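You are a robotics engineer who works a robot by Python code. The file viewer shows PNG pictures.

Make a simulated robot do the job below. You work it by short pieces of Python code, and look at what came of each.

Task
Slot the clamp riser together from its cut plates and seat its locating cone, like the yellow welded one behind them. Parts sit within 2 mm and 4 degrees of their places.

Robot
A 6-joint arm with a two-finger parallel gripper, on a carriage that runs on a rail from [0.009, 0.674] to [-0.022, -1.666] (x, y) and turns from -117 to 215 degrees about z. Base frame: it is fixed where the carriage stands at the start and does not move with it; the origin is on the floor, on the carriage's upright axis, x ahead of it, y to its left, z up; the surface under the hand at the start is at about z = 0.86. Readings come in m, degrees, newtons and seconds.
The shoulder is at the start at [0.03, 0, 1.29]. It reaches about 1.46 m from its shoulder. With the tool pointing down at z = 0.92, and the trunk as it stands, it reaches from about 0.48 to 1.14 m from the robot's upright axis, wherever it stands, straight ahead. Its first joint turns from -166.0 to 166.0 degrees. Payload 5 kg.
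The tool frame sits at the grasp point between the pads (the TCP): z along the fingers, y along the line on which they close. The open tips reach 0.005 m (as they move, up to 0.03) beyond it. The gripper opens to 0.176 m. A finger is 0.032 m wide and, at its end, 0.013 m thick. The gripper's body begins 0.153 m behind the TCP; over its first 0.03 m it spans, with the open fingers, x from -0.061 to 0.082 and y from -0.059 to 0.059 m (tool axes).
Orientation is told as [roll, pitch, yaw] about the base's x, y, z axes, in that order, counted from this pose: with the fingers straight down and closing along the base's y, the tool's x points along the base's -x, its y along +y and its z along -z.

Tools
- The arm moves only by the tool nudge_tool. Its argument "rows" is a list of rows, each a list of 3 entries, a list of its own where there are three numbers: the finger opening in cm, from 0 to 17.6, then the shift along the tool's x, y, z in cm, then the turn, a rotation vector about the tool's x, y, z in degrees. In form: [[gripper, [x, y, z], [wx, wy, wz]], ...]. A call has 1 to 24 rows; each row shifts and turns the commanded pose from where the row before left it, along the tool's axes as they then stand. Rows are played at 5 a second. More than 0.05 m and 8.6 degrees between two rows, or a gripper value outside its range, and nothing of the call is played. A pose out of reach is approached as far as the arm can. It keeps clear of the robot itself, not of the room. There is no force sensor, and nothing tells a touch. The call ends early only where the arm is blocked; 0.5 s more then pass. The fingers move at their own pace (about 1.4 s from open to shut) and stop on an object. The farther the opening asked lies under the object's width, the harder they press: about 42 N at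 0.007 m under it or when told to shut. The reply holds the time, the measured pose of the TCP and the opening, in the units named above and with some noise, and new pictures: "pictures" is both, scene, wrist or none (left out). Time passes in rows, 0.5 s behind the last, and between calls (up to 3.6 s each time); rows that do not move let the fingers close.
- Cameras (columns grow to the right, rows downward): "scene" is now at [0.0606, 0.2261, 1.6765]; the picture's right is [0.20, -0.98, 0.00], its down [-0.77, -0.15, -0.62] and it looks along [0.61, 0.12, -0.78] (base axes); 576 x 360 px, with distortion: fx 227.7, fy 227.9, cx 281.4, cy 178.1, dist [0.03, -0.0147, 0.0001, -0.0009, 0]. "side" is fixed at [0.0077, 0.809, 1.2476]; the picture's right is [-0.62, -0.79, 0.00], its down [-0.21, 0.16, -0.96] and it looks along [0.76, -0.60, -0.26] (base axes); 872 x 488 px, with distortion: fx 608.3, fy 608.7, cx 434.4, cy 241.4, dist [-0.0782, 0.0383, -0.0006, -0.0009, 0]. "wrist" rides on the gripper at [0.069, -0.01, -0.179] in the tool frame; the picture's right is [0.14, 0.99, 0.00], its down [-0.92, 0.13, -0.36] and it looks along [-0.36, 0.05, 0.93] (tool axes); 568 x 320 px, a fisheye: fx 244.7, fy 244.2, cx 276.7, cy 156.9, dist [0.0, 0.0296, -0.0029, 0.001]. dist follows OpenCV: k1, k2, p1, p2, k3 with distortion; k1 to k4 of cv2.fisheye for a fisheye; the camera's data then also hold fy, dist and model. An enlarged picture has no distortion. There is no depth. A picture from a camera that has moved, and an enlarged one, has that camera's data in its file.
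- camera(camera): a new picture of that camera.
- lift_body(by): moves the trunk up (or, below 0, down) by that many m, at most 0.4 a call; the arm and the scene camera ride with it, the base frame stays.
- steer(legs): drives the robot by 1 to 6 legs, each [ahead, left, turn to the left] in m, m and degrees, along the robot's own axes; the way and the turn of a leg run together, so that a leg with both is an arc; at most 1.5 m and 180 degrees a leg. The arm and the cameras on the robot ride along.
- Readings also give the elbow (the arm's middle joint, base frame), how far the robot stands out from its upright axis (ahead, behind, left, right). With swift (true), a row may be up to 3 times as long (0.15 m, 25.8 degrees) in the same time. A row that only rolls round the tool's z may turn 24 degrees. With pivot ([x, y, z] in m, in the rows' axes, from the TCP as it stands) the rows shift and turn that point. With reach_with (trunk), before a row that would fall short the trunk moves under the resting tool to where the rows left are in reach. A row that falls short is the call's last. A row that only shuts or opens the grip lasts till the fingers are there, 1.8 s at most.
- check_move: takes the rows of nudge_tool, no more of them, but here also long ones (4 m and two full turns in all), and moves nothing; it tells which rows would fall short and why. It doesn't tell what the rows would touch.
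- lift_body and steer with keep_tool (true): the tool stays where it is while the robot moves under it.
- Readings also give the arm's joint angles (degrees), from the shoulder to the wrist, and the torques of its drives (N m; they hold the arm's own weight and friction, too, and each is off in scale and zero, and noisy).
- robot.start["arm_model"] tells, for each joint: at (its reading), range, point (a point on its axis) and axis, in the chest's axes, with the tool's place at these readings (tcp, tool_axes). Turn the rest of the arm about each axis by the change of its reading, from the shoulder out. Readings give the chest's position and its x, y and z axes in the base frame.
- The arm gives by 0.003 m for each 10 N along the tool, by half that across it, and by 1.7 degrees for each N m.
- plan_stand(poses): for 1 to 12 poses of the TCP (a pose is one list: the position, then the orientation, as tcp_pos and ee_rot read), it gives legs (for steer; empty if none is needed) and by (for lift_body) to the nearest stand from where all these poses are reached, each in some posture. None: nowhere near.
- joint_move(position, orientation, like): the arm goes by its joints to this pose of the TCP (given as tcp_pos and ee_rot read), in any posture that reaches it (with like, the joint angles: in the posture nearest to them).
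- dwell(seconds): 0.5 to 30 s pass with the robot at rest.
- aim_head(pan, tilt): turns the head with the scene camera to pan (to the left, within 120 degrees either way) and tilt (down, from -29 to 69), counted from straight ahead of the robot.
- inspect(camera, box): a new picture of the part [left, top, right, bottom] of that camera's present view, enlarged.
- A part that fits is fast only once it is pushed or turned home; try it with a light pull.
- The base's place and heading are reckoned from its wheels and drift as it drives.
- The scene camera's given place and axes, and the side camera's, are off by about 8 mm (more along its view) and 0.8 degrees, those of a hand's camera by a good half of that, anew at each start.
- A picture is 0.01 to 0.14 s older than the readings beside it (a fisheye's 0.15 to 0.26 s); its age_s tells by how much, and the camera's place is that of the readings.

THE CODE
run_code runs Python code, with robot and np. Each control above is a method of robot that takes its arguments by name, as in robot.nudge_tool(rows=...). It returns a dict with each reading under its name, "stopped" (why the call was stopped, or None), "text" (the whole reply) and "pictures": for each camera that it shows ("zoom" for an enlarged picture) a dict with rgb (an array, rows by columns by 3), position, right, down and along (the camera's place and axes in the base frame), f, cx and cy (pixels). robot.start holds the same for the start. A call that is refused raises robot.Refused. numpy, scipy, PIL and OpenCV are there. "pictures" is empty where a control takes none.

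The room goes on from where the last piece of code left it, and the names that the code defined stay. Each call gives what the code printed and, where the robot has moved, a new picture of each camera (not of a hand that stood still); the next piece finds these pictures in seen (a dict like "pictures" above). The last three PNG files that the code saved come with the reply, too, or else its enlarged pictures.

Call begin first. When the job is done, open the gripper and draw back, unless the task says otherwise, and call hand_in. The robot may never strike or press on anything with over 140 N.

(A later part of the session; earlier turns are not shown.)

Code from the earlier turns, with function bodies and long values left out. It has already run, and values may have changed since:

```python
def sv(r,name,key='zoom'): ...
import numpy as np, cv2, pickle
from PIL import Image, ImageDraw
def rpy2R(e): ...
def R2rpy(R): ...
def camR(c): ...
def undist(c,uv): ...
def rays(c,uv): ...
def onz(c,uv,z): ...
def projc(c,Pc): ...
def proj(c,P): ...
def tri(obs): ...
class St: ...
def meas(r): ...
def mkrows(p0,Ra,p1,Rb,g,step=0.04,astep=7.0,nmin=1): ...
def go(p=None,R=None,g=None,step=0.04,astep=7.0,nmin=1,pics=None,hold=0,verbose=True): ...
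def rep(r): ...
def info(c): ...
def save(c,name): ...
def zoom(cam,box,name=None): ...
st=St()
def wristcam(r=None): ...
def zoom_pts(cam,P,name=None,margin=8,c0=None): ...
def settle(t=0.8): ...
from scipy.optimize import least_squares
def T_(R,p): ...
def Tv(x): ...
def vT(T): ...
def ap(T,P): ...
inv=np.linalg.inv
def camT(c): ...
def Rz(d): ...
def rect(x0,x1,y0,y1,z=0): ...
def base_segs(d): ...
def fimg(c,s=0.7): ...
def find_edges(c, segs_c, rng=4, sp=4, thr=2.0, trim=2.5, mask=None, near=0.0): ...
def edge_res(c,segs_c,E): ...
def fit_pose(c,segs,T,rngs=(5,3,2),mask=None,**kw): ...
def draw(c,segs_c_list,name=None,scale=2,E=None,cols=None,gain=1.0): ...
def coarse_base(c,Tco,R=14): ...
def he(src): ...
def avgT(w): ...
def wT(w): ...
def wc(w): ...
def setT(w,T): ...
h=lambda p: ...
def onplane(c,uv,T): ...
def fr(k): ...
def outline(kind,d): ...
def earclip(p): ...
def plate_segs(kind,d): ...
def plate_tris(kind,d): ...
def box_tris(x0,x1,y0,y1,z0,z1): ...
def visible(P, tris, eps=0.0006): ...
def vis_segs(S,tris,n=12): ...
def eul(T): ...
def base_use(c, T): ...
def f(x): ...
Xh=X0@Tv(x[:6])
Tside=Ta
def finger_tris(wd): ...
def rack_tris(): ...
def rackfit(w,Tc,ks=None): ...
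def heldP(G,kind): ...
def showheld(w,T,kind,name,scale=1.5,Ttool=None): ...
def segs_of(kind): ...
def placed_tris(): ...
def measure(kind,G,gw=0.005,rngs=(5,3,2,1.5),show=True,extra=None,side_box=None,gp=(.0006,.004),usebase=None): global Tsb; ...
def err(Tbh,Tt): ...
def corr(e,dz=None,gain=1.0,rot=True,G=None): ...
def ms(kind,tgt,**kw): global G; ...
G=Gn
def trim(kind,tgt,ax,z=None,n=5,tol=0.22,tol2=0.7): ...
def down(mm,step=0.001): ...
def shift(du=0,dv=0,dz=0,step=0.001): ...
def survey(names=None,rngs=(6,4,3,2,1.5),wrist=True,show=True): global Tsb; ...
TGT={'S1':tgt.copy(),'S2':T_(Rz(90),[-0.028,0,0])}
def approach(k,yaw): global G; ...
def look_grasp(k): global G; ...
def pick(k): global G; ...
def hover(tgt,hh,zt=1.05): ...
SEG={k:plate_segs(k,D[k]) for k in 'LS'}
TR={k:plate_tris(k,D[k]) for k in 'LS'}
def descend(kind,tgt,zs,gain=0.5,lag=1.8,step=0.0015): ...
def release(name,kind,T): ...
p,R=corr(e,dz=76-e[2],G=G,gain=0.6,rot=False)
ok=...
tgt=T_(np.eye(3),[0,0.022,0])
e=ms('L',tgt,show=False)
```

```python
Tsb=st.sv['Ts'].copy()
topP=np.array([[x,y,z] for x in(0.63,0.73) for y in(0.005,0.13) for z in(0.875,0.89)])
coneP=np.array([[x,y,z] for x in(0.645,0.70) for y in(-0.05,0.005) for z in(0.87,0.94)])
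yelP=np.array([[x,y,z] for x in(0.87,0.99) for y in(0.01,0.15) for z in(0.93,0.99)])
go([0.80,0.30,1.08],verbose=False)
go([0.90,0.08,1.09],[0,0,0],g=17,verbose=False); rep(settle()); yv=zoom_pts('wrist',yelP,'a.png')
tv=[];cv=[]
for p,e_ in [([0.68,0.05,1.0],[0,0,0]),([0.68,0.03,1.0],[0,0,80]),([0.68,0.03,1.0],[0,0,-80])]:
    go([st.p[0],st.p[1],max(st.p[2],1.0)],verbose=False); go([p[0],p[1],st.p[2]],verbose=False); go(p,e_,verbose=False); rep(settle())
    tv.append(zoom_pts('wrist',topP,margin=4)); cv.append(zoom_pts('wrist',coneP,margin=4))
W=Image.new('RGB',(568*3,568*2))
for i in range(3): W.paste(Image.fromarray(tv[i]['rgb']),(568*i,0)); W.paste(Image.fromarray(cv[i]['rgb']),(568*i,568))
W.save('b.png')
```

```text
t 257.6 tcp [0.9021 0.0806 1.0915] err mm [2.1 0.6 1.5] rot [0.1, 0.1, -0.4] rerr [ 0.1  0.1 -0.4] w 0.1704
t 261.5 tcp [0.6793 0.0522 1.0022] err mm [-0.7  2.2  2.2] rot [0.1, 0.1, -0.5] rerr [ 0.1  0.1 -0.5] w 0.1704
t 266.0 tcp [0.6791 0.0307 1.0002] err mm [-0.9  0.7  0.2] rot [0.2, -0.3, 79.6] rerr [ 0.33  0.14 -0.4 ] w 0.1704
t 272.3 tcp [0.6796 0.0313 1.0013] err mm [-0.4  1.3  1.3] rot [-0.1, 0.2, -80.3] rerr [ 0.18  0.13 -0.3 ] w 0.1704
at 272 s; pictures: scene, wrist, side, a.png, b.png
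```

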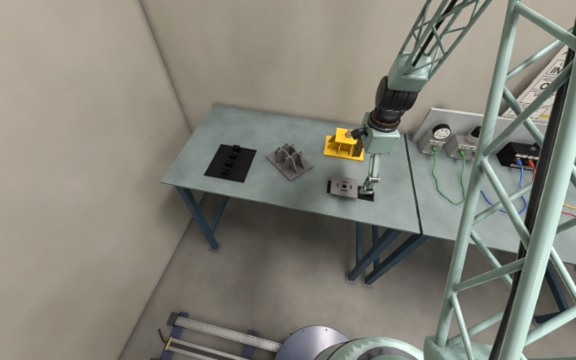

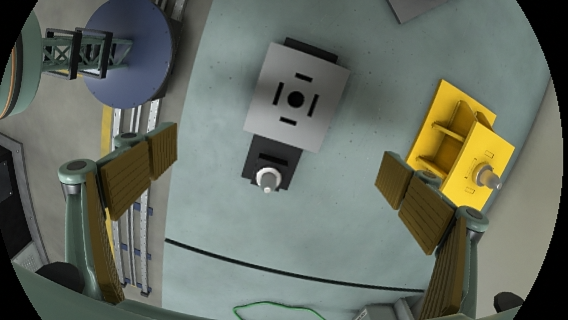

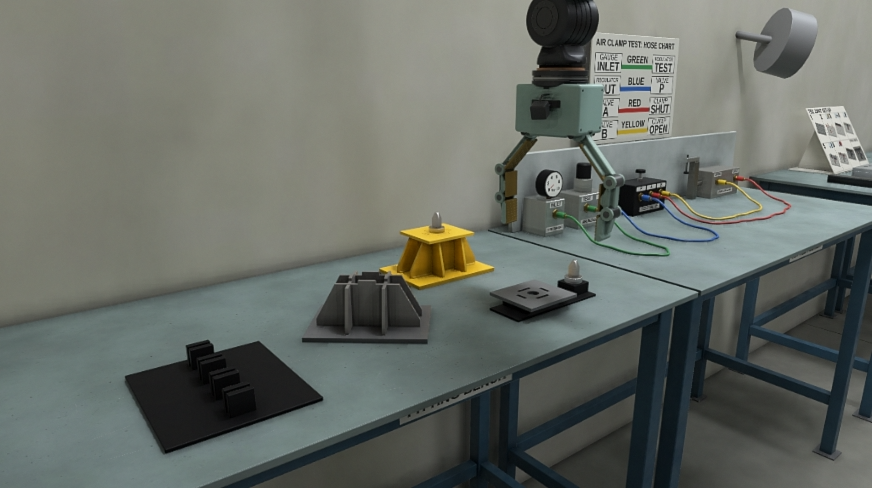

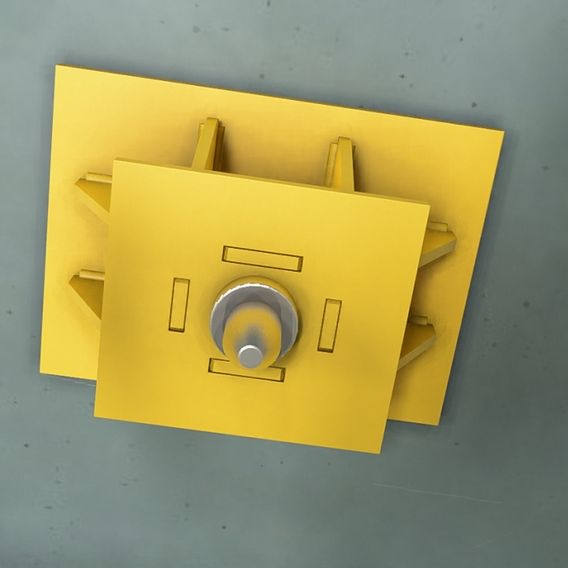

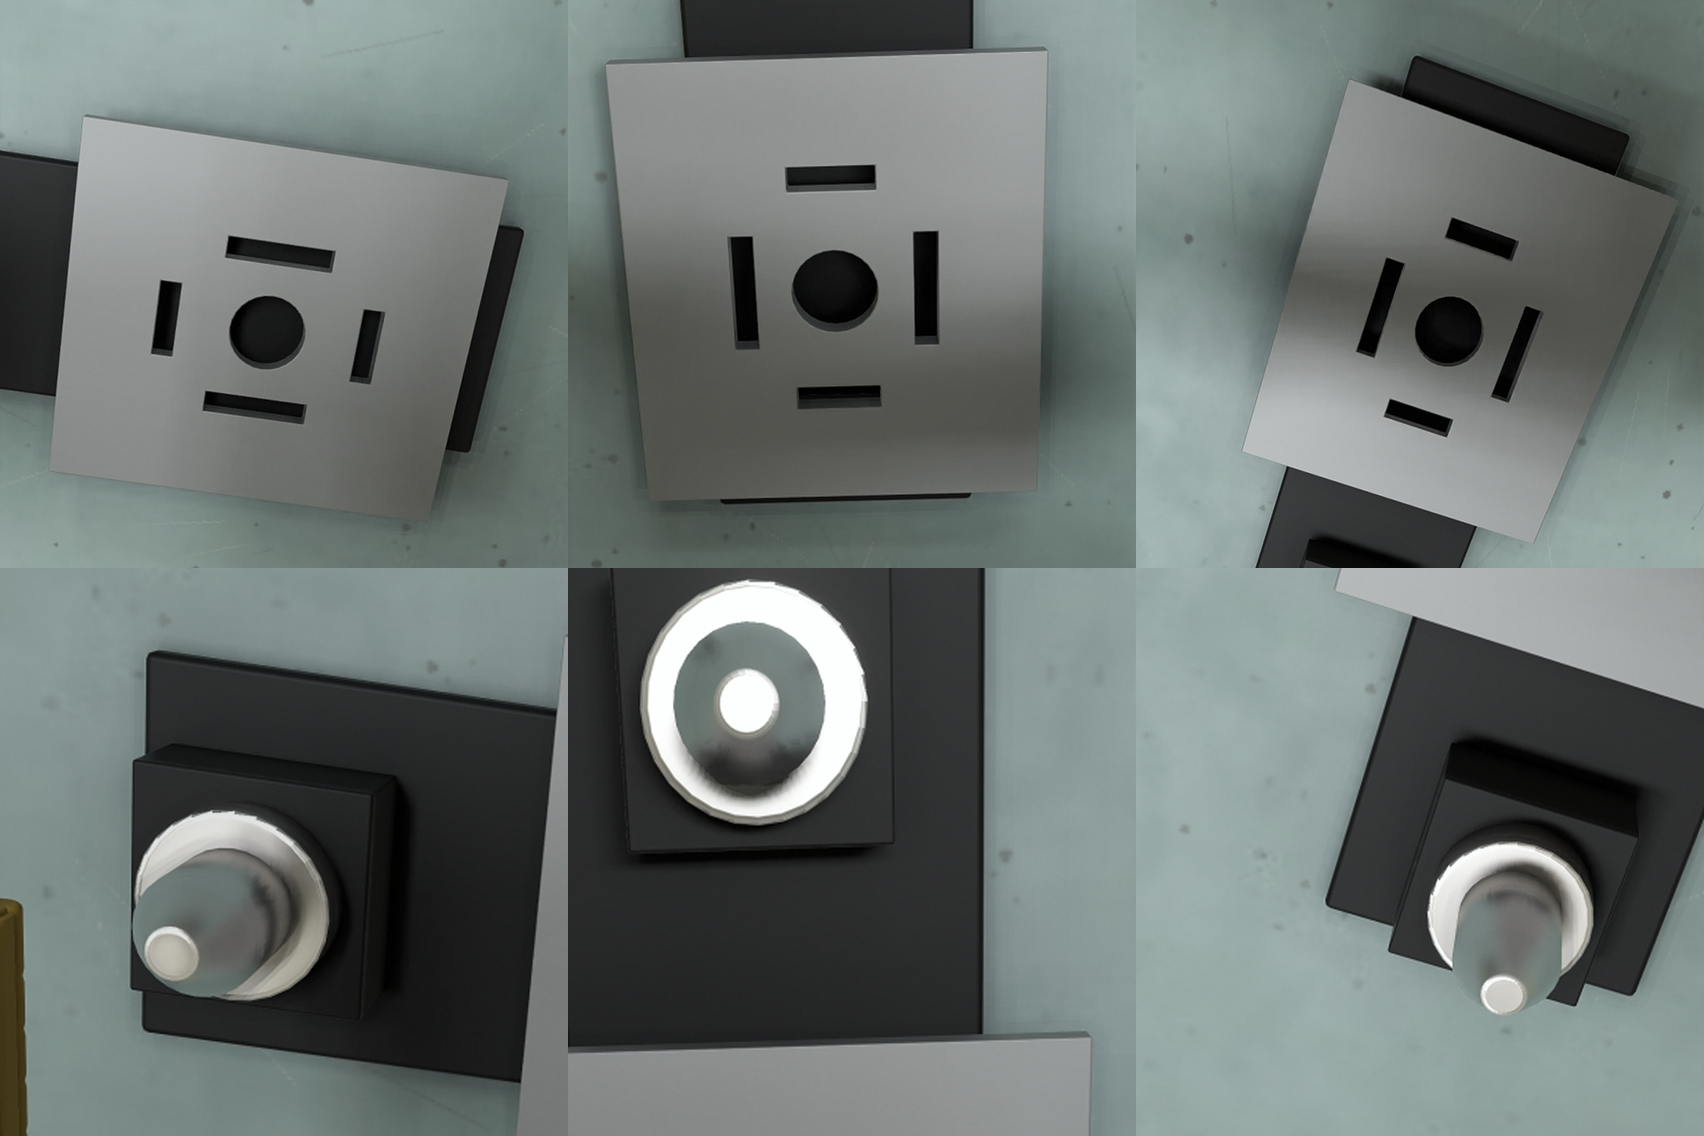

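```python
tw=[wc(w) for w in tv]
o=[[(83,118),(479,52),(106,451)],[(508,182),(470,490),(214,80)],[(429,520),(81,500),(541,202)],[(50,470),(39,66),(398,542)]]
Q=np.array([tri([(tw[i],p) for i,p in enumerate(q)]) for q in o]); print(Q,np.linalg.norm(Q-np.roll(Q,1,0),axis=1))
d=Q[1]-Q[0]+Q[2]-Q[3]; Ttop=T_(Rz(np.degrees(np.arctan2(d[1],d[0]))),Q.mean(0))
def top_segs(d,th=None):
    L,W,a,av,w,b,bu,r=d
    S=rect(-L/2,L/2,-W/2,W/2)
    for s_ in(-1,1): S+=rect(-a,a,s_*av-w/2,s_*av+w/2)+rect(s_*bu-w/2,s_*bu+w/2,-b,b)
    A=np.linspace(0,2*np.pi,17); P=np.c_[r*np.cos(A),r*np.sin(A),0*A]; S+=[[P[i],P[i+1]] for i in range(16)]
    return np.array(S)/1000
td=np.array([112,100,14.5,22,6,10.5,28,10.5]); td[0]=np.linalg.norm(d)*500; td[1]=np.linalg.norm(Q[3]-Q[0]+Q[2]-Q[1])*500
TT=[inv(camT(w))@Ttop for w in tw]
for rg in(5,3,2):
    Es=[find_edges(w,ap(TT[i],top_segs(td)),rng=rg,near=.5) for i,w in enumerate(tw)]
    def f(x):
        S=top_segs(td+x[:8]); r_=np.concatenate([edge_res(w,ap(TT[i]@Tv(x[8+6*i:14+6*i]),S),Es[i]) for i,w in enumerate(tw)]); return np.r_[r_,(td[3]+x[3]-22)*100,(td[6]+x[6]-28)*100]
    s=least_squares(f,np.zeros(26),loss='cauchy',f_scale=.4,x_scale=[1]*8+([.001]*3+[.01]*3)*3,max_nfev=20)
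    td=td+s.x[:8]; TT=[TT[i]@Tv(s.x[8+6*i:14+6*i]) for i in range(3)]
print(td.round(2),np.median(abs(s.fun)))
for i,w in enumerate(tw): T=camT(w)@TT[i]; print(T[:3,3],eul(T))
cw=[wc(w) for w in cv]
tip=tri([(cw[0],(171,953-568)),(cw[1],(747-568,702-568)),(cw[2],(1502-1136,995-568))]); print('tip',tip,[proj(c_,tip).round(1) for c_ in cw])
go([0.68,0.03,1.08]); settle()
c0=setT(robot.camera(camera='side')['pictures']['side'],Tside)
sc_=zoom('side',[545,250,605,302],'a.png'); st_=zoom('side',[480,265,600,332],'b.png')
```

```text
[[0.6391 0.0095 0.8848]
 [0.6405 0.1209 0.8852]
 [0.74   0.1199 0.8843]
 [0.7386 0.0084 0.8836]] [0.0996 0.1115 0.0995 0.1115]
[111.81  99.48  14.48  22.     5.92  10.47  28.    10.55] 0.15212173005332374
[0.6894 0.0645 0.8855] [ 0.16 -0.21 89.22]
[0.6893 0.0642 0.8849] [-0.35 -0.04 89.13]
[0.6893 0.0649 0.8853] [ 0.28 -0.77 89.28]
tip [ 0.688  -0.0409  0.9231] [array([[171.3, 382.9]]), array([[176.9, 135.3]]), array([[365.9, 428. ]])]
t 273.1 tcp [0.6793 0.0274 1.0803] err mm [-0.7 -2.6  0.3] rot [0.3, 0.2, -80.2] rerr [ 0.25 -0.26 -0.2 ] w 0.1704
at 274 s; pictures: scene, wrist, side, a.png, b.png
```

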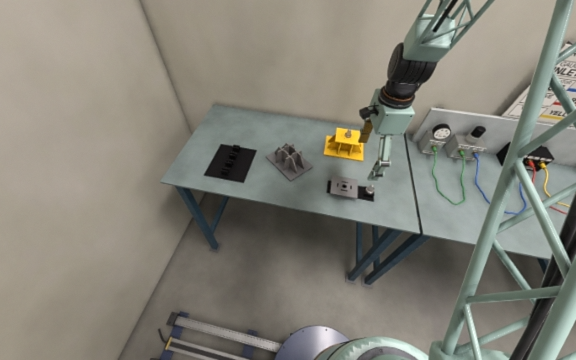

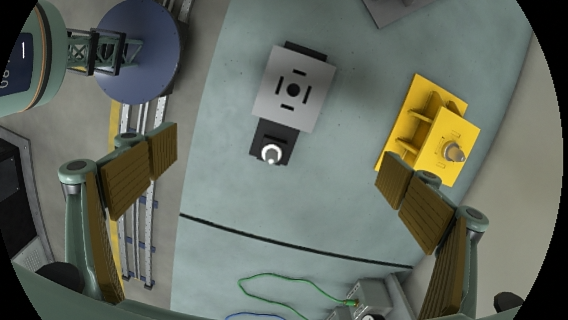

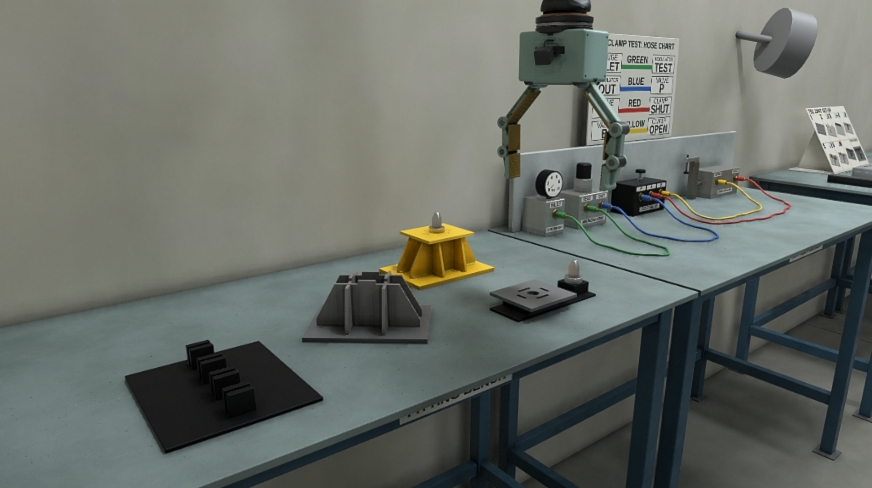

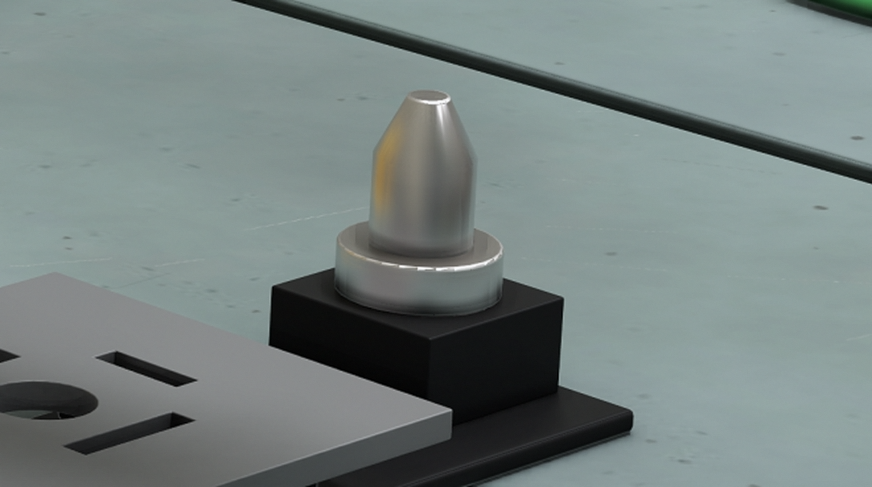

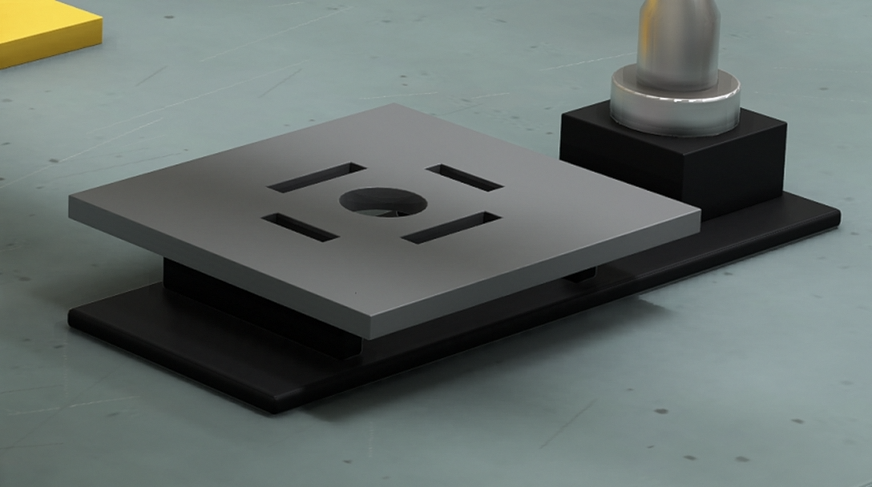

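```python
td=np.array([112,100,14.5,22,6,10.5,28,10.5])
St_=top_segs(td)+[0,0,0.006]
Sb_=np.array(rect(-.056,.056,-.05,.05,0)); Sv=np.array([[[x,y,0],[x,y,.006]] for x in(-.056,.056) for y in(-.05,.05)])
SEG['T']=np.concatenate([St_,Sb_,Sv]); TR['T']=box_tris(-.056,.056,-.05,.05,0,.0058)
Ptop=T_(Rz(89.2),[0.6893,0.0645,0.879])
def finger_tris(wd):
    hw=wd/2; dz=-(90-np.sqrt(8100-(hw*1000-25.4)**2))/1000+0.001
    T=[]
    for s_ in(-1,1):
        T+=[box_tris(-.0175,.0175,s_*(hw-.0005),s_*(hw+.016),-.018+dz,.031+dz),box_tris(-.0175,.0175,s_*(hw+.001),s_*(hw+.025),-.066+dz,-.018+dz),
            box_tris(-.021,.021,s_*(hw+.003),s_*(hw+.031),-.026+dz,dz),box_tris(-.021,.021,s_*(hw+.008),s_*(hw+.037),-.08+dz,-.052+dz),box_tris(-.019,.019,s_*min(hw+.006,.03),s_*(hw+.04),-.16,-.07+dz)]
    return np.concatenate(T)
def look_top():
    global G
    w=zoom_pts('wrist',ap(Ptop,SEG['T'].reshape(-1,3)),margin=8)
    Ti=inv(wT(w))@Ptop; ft=ap(inv(Xh),finger_tris(st.r['gripper_width']))
    for rg in(6,4,2,1.5):
        tr=np.concatenate([ap(Ti,TR['T']),ft])
        Ti,E1,res=fit_pose(w,St_,Ti,rngs=(rg,),mask=lambda P,uv:visible(P,tr),near=0.5)
    draw(w,[vis_segs(ap(Ti,SEG['T']),tr)],'fit.png',scale=1.5)
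    G=Xh@Ti; print(np.median(abs(res)).round(2),'G',G[:3,3]*1000,G[:3,:3].round(4).tolist(),'world',(wT(w)@Ti)[:3,3],eul(wT(w)@Ti))
go([0.6893,0.0645,1.05],[0,0,0],g=12.4,verbose=False); go(R=[0,0,89.2],verbose=False)
go([0.6893,0.0645,0.94],step=0.025,verbose=False); rep(settle()); look_top()
```

```text
t 281.9 tcp [0.6874 0.066  0.9393] err mm [-1.9  1.5 -0.7] rot [0.1, -0.1, 88.8] rerr [ 0.1  0.1 -0.4] w 0.124
0.23 G [ 0.9266 -0.6199 61.9962] [[-0.9999, 0.0088, 0.006], [0.0088, 1.0, 0.0023], [-0.0059, 0.0023, -1.0]] world [0.6888 0.065  0.8773] [-0.01 -0.48 89.26]
at 282 s; pictures: scene, wrist, side, fit.png
```

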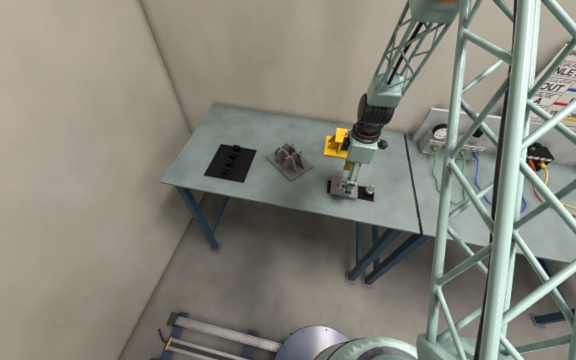

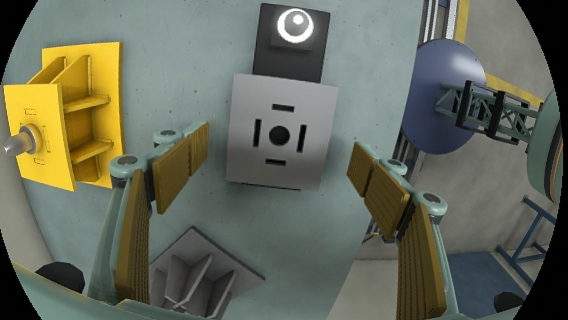

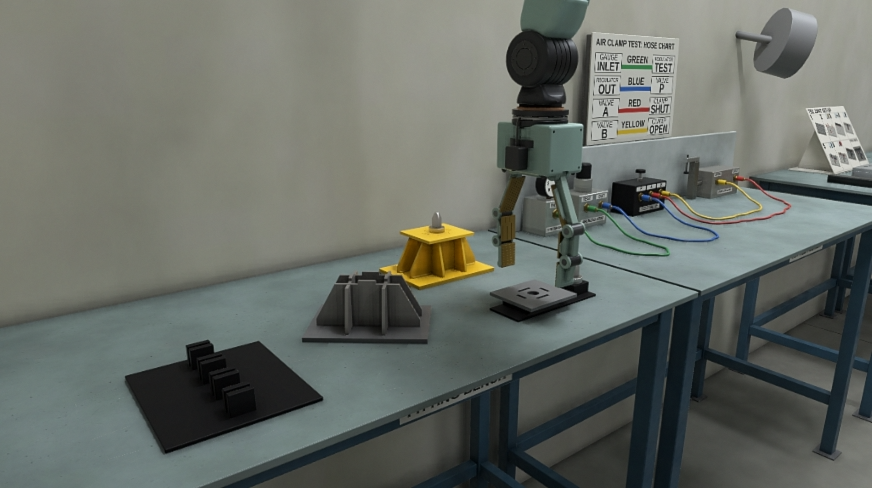

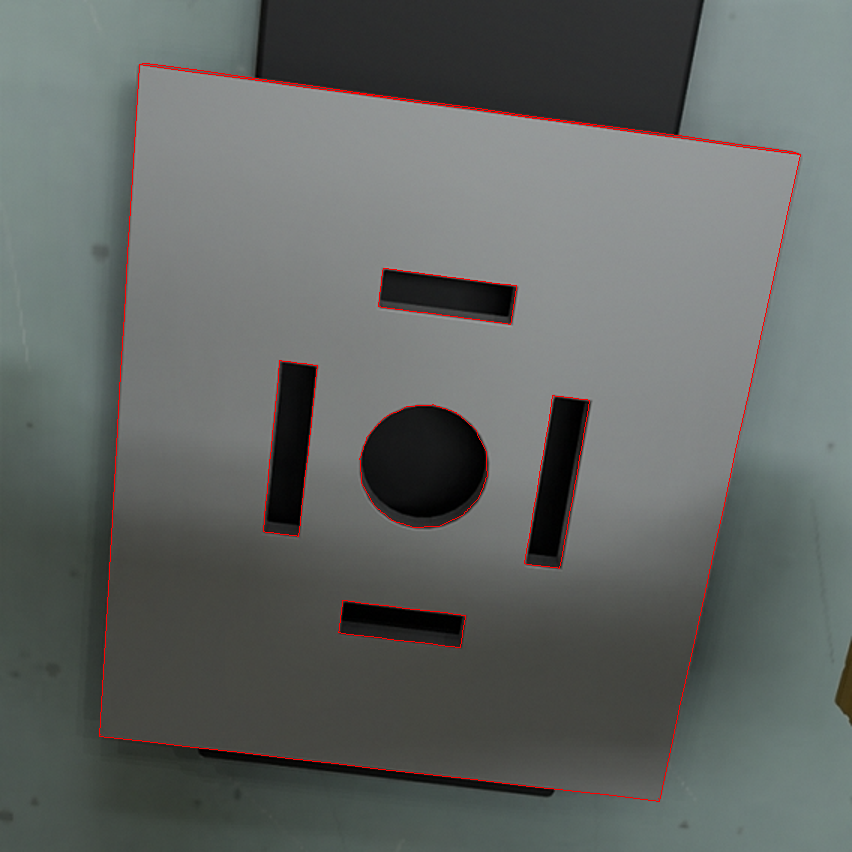

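```python
td=np.array([111.5,99.4,14.5,22,6,10.5,28,10.5]); St_=top_segs(td)+[0,0,0.006]
SEG['T']=np.concatenate([St_,Sb_,Sv]); TR['T']=box_tris(-.0555,.0555,-.0495,.0495,0,.0058)
go([0.6893,0.0645,0.8945],[0,0,89.4],g=11.6,step=0.008,verbose=False); rep(settle()); look_top()
st_=zoom('side',[480,250,600,332],'b.png')
```

```text
t 284.2 tcp [0.6892 0.0663 0.8952] err mm [-0.1  1.8  0.7] rot [0.1, -0.1, 89.2] rerr [ 0.1  0.1 -0.2] w 0.1161
0.18 G [ 1.4521 -0.3246 16.7647] [[-1.0, 0.0014, 0.0005], [0.0014, 1.0, 0.0034], [-0.0005, 0.0034, -1.0]] world [0.6898 0.0649 0.8792] [-0.07 -0.17 89.33]
at 284 s; pictures: scene, wrist, side, fit.png, b.png
```

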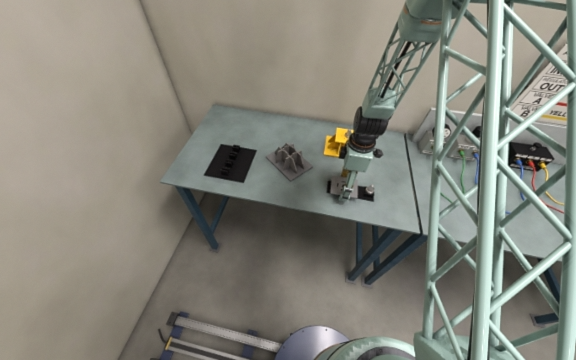

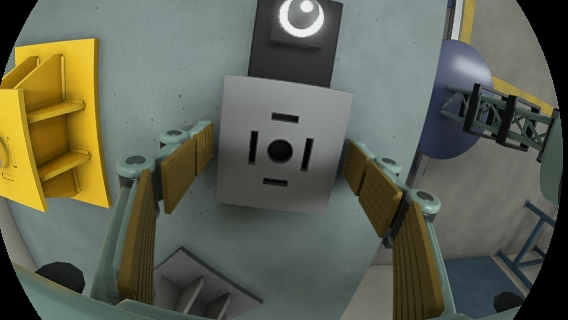

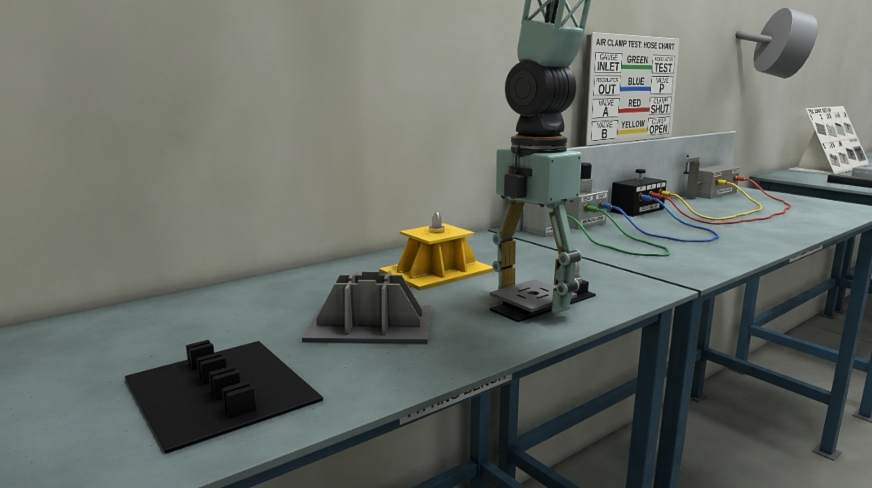

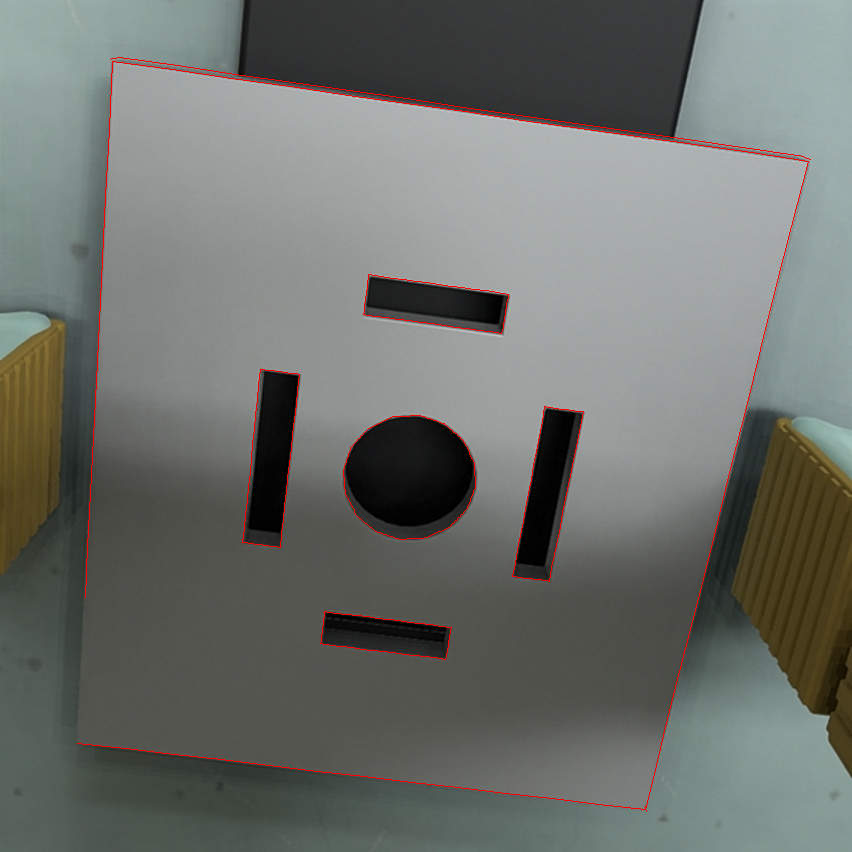

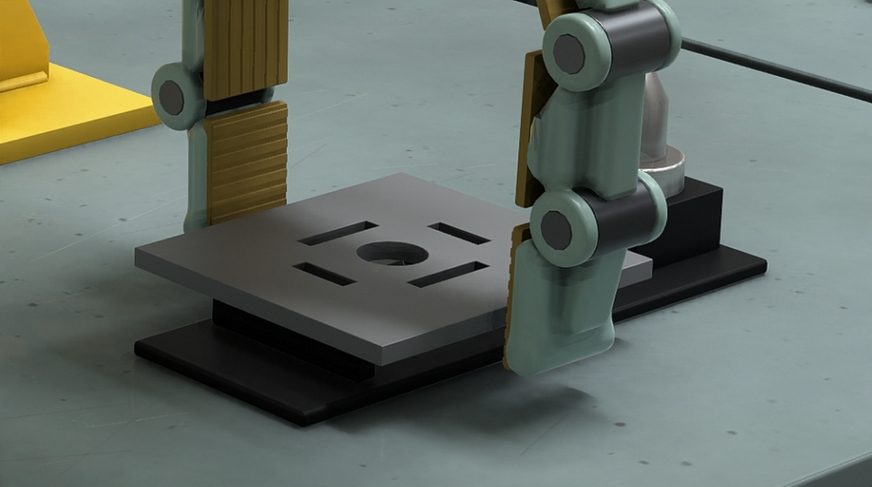

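```python
go(st.p+st.R@np.array([0.001,-0.0002,0.002]),step=0.001,verbose=False); settle(0.5); look_top()
for g_ in(10.8,10.3,9.8): go(g=g_,hold=1,verbose=False)
go(g=9.0,hold=3); look_top()
go(st.p+[0,0,0.012],step=0.003); settle(0.5); Ptop=T_(st.R,st.p)@G; look_top()
st_=zoom('side',[480,240,600,322],'b.png')
```

```text
0.19 G [ 1.4544 -0.1761 14.5021] [[-1.0, 0.0014, 0.0006], [0.0014, 1.0, 0.0034], [-0.0006, 0.0034, -1.0]] world [0.689  0.0643 0.8791] [-0.04 -0.16 89.29]
t 289.6 tcp [0.6893 0.0644 0.894 ] err mm [-0.2  0.9  1.5] rot [0.2, -0.2, 89.2] rerr [ 0.2  0.2 -0.2] w 0.0993
0.16 G [ 1.0491  0.2697 14.8825] [[-1.0, 0.0012, 0.0015], [0.0012, 1.0, 0.0039], [-0.0015, 0.0039, -1.0]] world [0.6888 0.0643 0.8788] [-0.05 -0.25 89.27]
t 290.9 tcp [0.6896 0.0655 0.9058] err mm [0.1 2.  1.3] rot [0.1, -0.2, 89.2] rerr [ 0.2  0.1 -0.2] w 0.0993
0.18 G [ 1.0278  0.3026 14.8444] [[-1.0, 0.0012, 0.0023], [0.0012, 1.0, 0.0043], [-0.0022, 0.0043, -1.0]] world [0.6901 0.0637 0.8907] [-0.06 -0.32 89.26]
at 291 s; pictures: scene, wrist, side, fit.png, b.png
```

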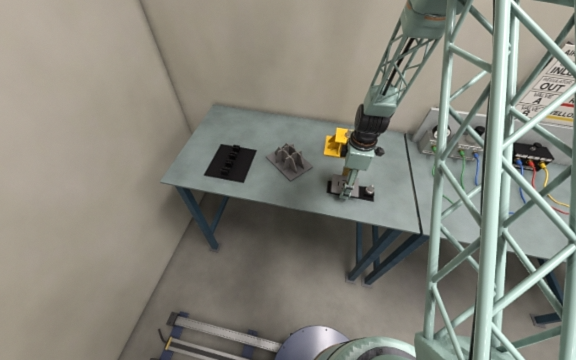

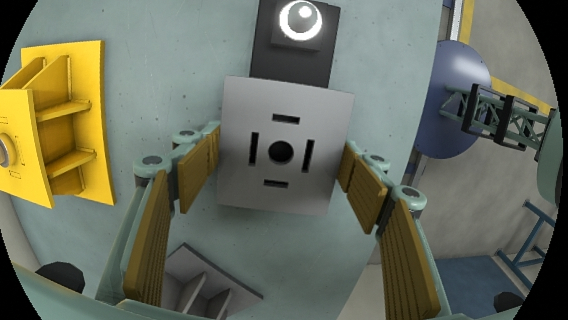

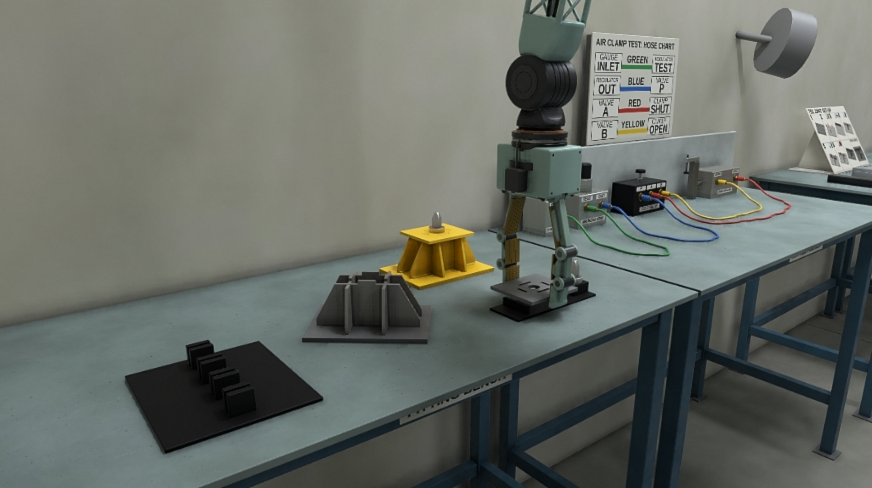

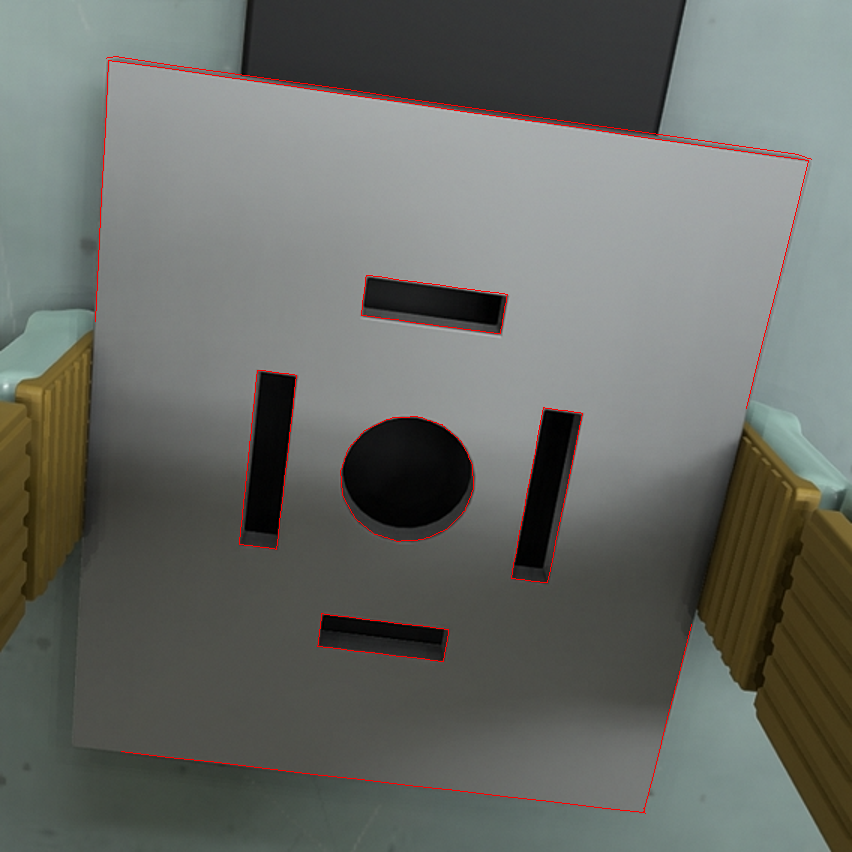

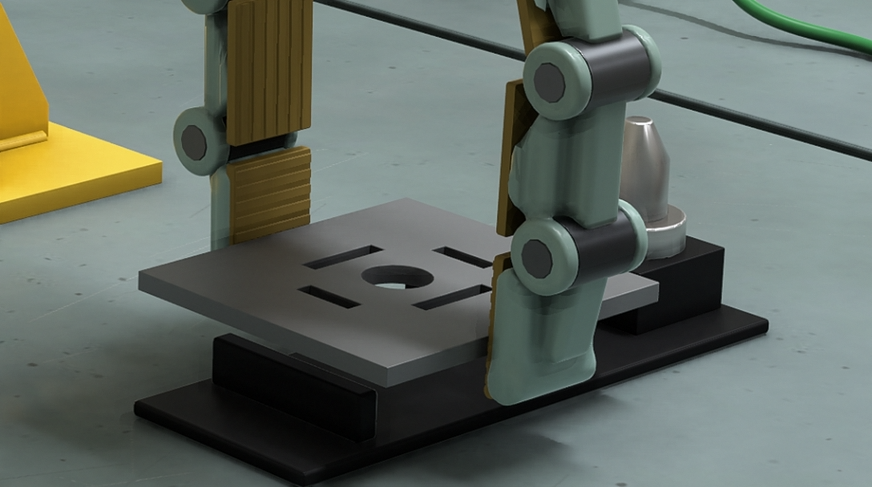

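```python
go([st.p[0],st.p[1],1.01],step=0.02,verbose=False)
tgt=T_(Rz(-0.12),[0.0002,0,0.0701]); TGT['T']=T_(np.eye(3),[0,0,0.070])
hover(tgt,0.022,zt=1.01)
_ms=ms
def msT(**kw): return _ms('T',tgt,gw=0.0993,**kw)
e=msT(rngs=(6,5,4,2,1.5)); e=msT()
```

```text
[0.7981 0.3267 0.9733] [ 0.4867  0.0393 49.9391]
t 297.4 tcp [0.7978 0.3274 0.9751] err mm [-0.3  0.7  1.8] rot [0.6, -0.1, 49.9] rerr [ 0.18 -0.   -0.04] w 0.0993
ERR [ 0.52 -0.25 22.73  0.29 -0.15 -0.02] | dG [ 0.07 -0.04 -0.26  0.21 -0.11  0.02] | base [0.5 0.8 0.9] -0.01 | tcp-cmd [-0.3  0.7  1.8] [0.12, 0.18, 0.21, 0.23, 0.14, 0.32]
ERR [ 0.52 -0.24 22.73  0.29 -0.16 -0.02] | dG [ 0.03 -0.02 -0.13  0.11 -0.06  0.01] | base [0.5 0.8 0.9] -0.01 | tcp-cmd [-0.3  0.7  1.8] [0.12, 0.18, 0.21, 0.23, 0.14, 0.33]
at 297 s; pictures: scene, wrist, side, m.png
```

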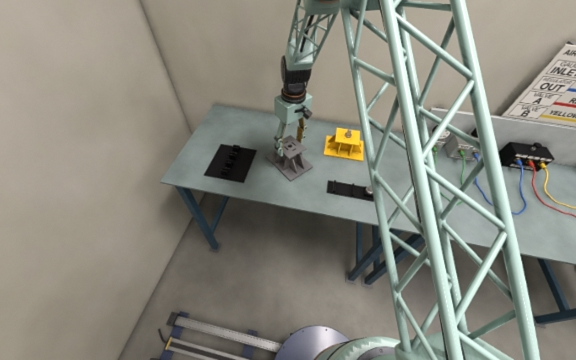

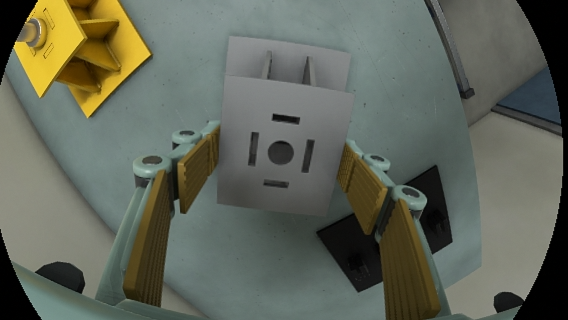

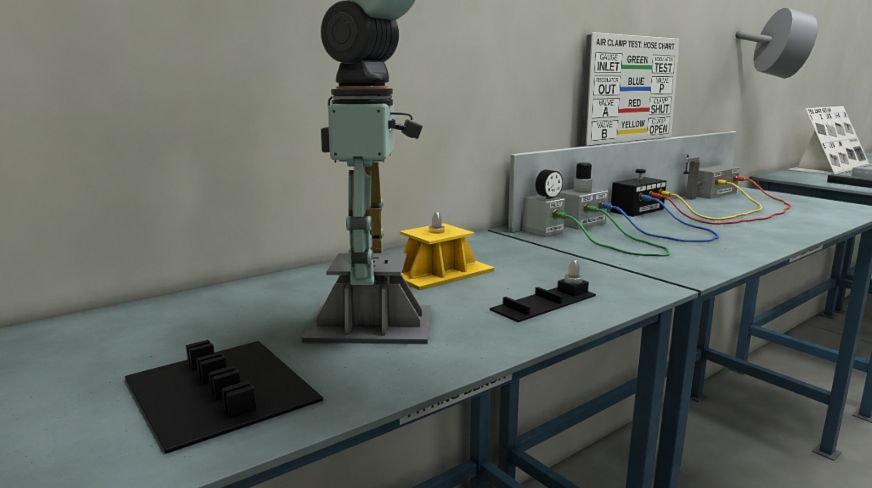

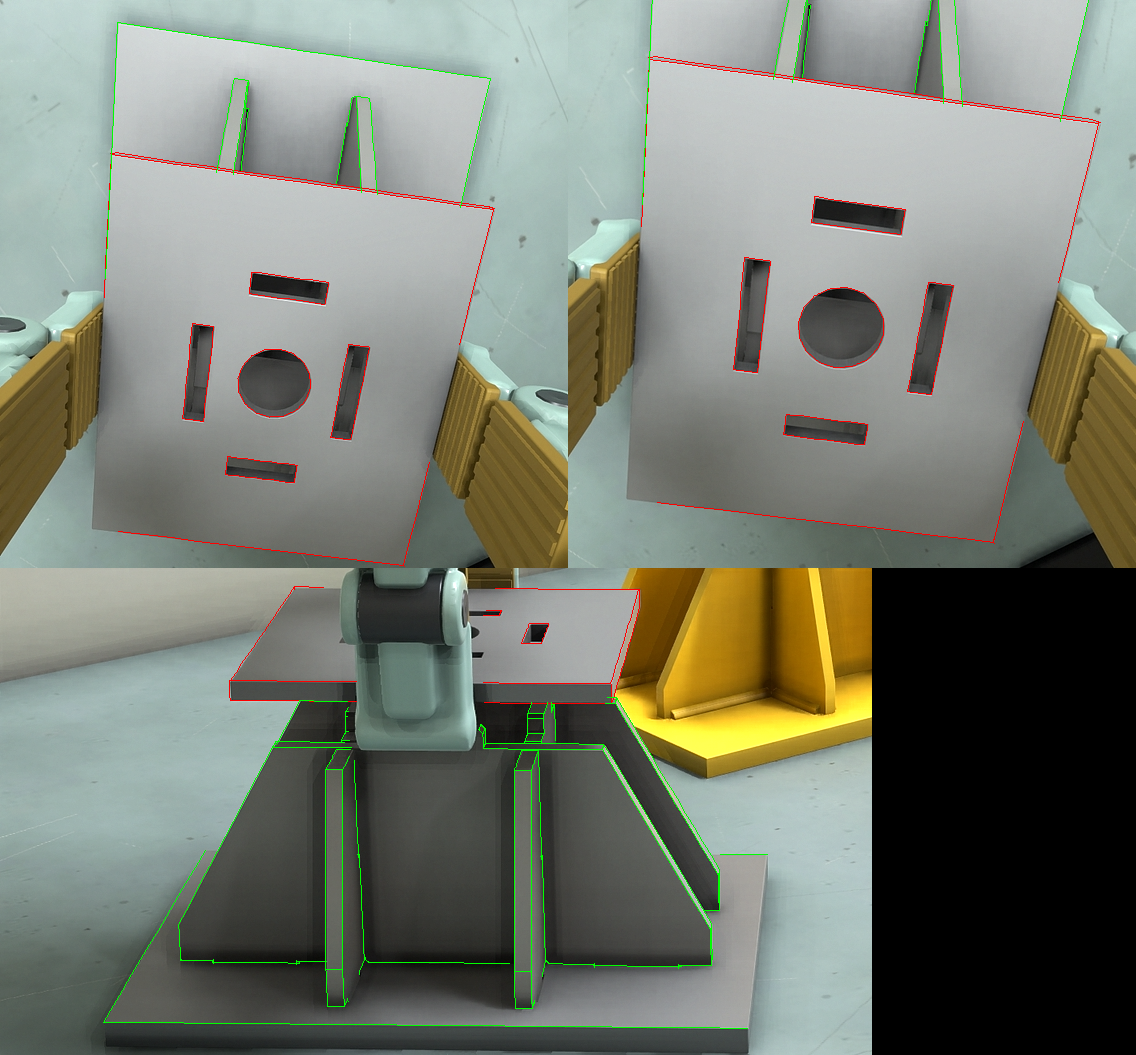

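```python
def ms(kind,tgt,**kw):
    if kind=='T': kw.setdefault('gw',0.0993)
    return _ms(kind,tgt,**kw)
descend('T',tgt,[13,8.0])
ok=trim('T',tgt,1,z=7.6,n=5,tol=0.3,tol2=0.3); print(ok)
```

```text
ERR [ 0.93 -0.25 12.9   0.23 -0.29 -0.01] | dG [-0.    0.02 -0.06  0.01 -0.05 -0.  ] | base [-0.1  0.5  0.6] 0.01 | tcp-cmd [0.8 1.  1.1] [0.16, 0.19, 0.23, 0.23, 0.14, 0.28]
   tq [-0.61, -70.61, -0.45, -14.63, -0.52, -0.98, 0.29]
ERR [ 1.59 -0.02  8.17  0.41 -0.32 -0.  ] | dG [ 0.03 -0.   -0.09  0.15 -0.09  0.02] | base [0.5 0.3 0.2] -0.01 | tcp-cmd [1.6 0.5 1.3] [0.17, 0.17, 0.23, 0.21, 0.14, 0.32]
   tq [-0.95, -72.01, 0.22, -13.79, -0.31, -0.88, -0.01]
ERR [-0.1  -1.25  7.13  0.26 -0.22 -0.04] | dG [ 0.    0.01  0.   -0.09 -0.02 -0.01] | base [0.9 0.6 0.7] 0.01 | tcp-cmd [2.3 1.4 0.7] [0.11, 0.18, 0.24, 0.22, 0.13, 0.32]
ERR [-0.11  0.11  7.58  0.26 -0.24 -0.04] | dG [ 0.   -0.01 -0.04 -0.04 -0.01 -0.01] | base [0.4 0.6 0.6] 0.0 | tcp-cmd [2.4 0.8 1.5] [0.13, 0.17, 0.25, 0.23, 0.13, 0.32]
True
at 303 s; pictures: scene, wrist, side, m.png
```

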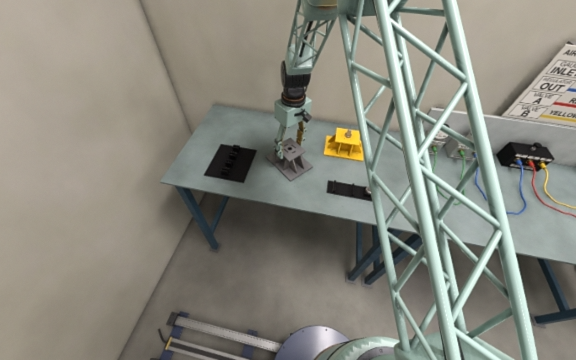

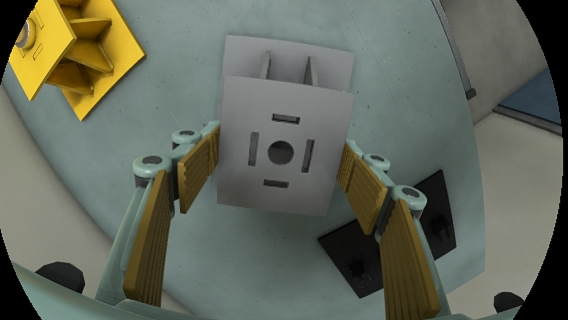

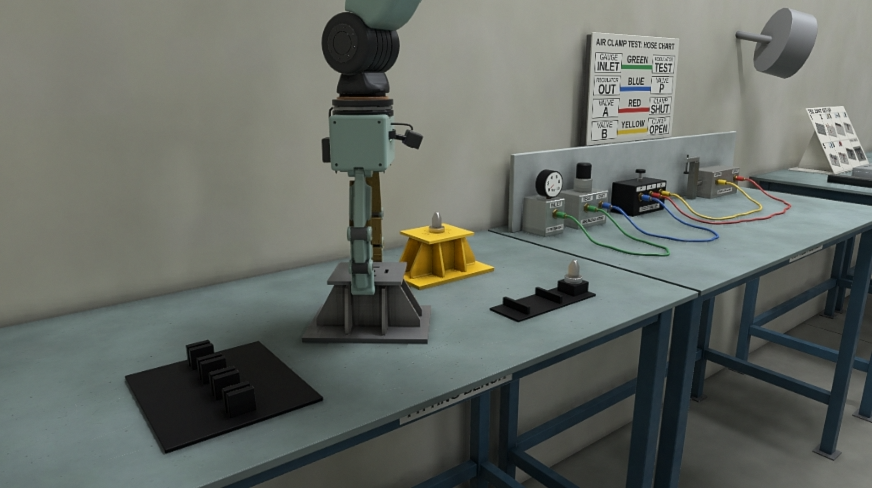

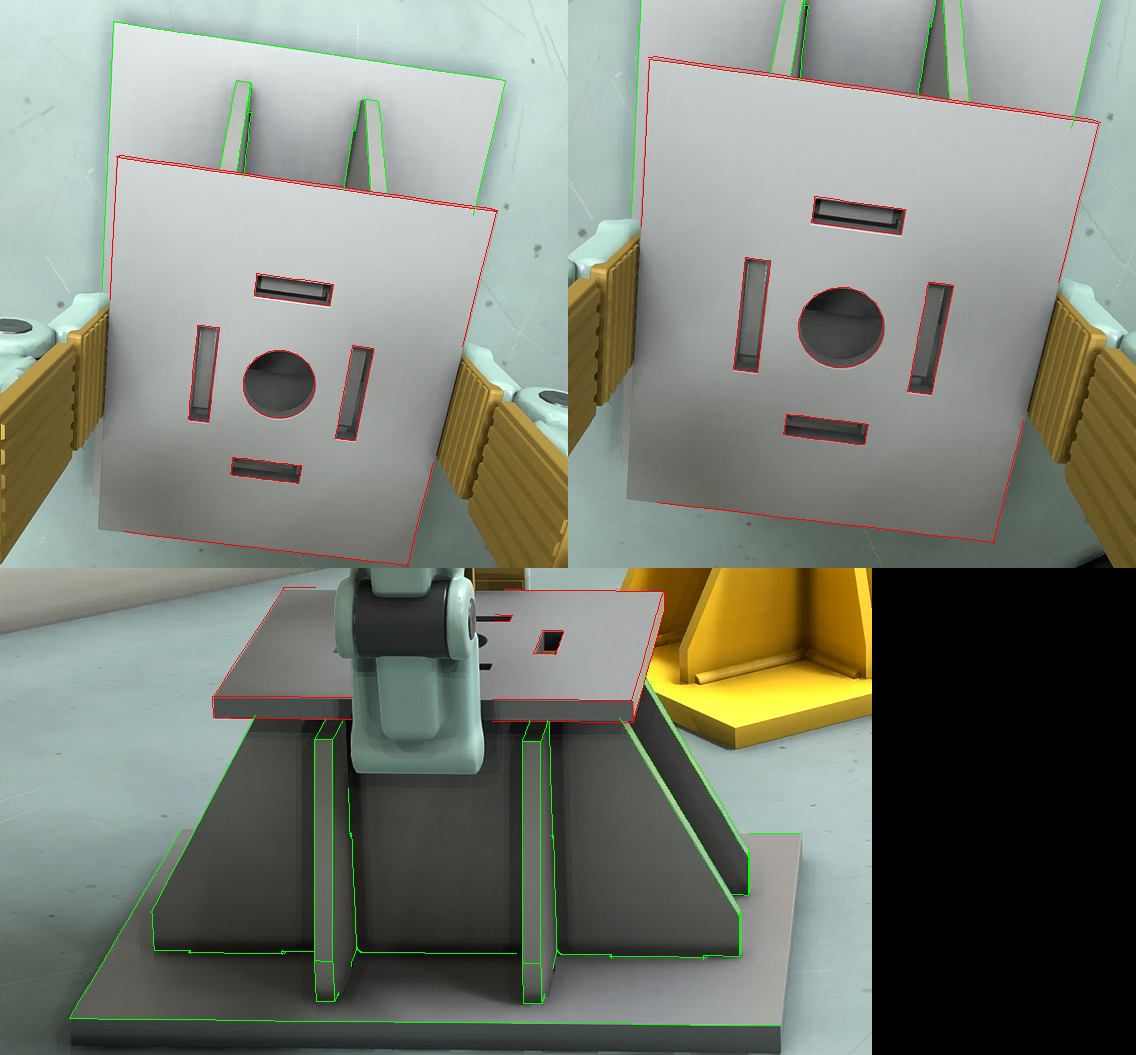

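```python
descend('T',tgt,[4.0],gain=0.5,step=0.001)
z_=zoom_pts('wrist',ap(T_(st.R,st.p)@G,np.array([[x,y,.006] for x in(-.034,.034) for y in(-.028,.028)])),'a.png',margin=2)
```

```text
ERR [-0.49  0.51  5.12  0.22 -0.27 -0.01] | dG [ 0.   -0.02 -0.07  0.   -0.03 -0.  ] | base [0.3 0.9 0.6] 0.0 | tcp-cmd [1.  1.7 2.2] [0.13, 0.19, 0.26, 0.25, 0.13, 0.27]
   tq [0.44, -71.43, -0.32, -14.05, -0.23, -0.48, 0.27]
at 305 s; pictures: scene, wrist, side, m.png, a.png
```

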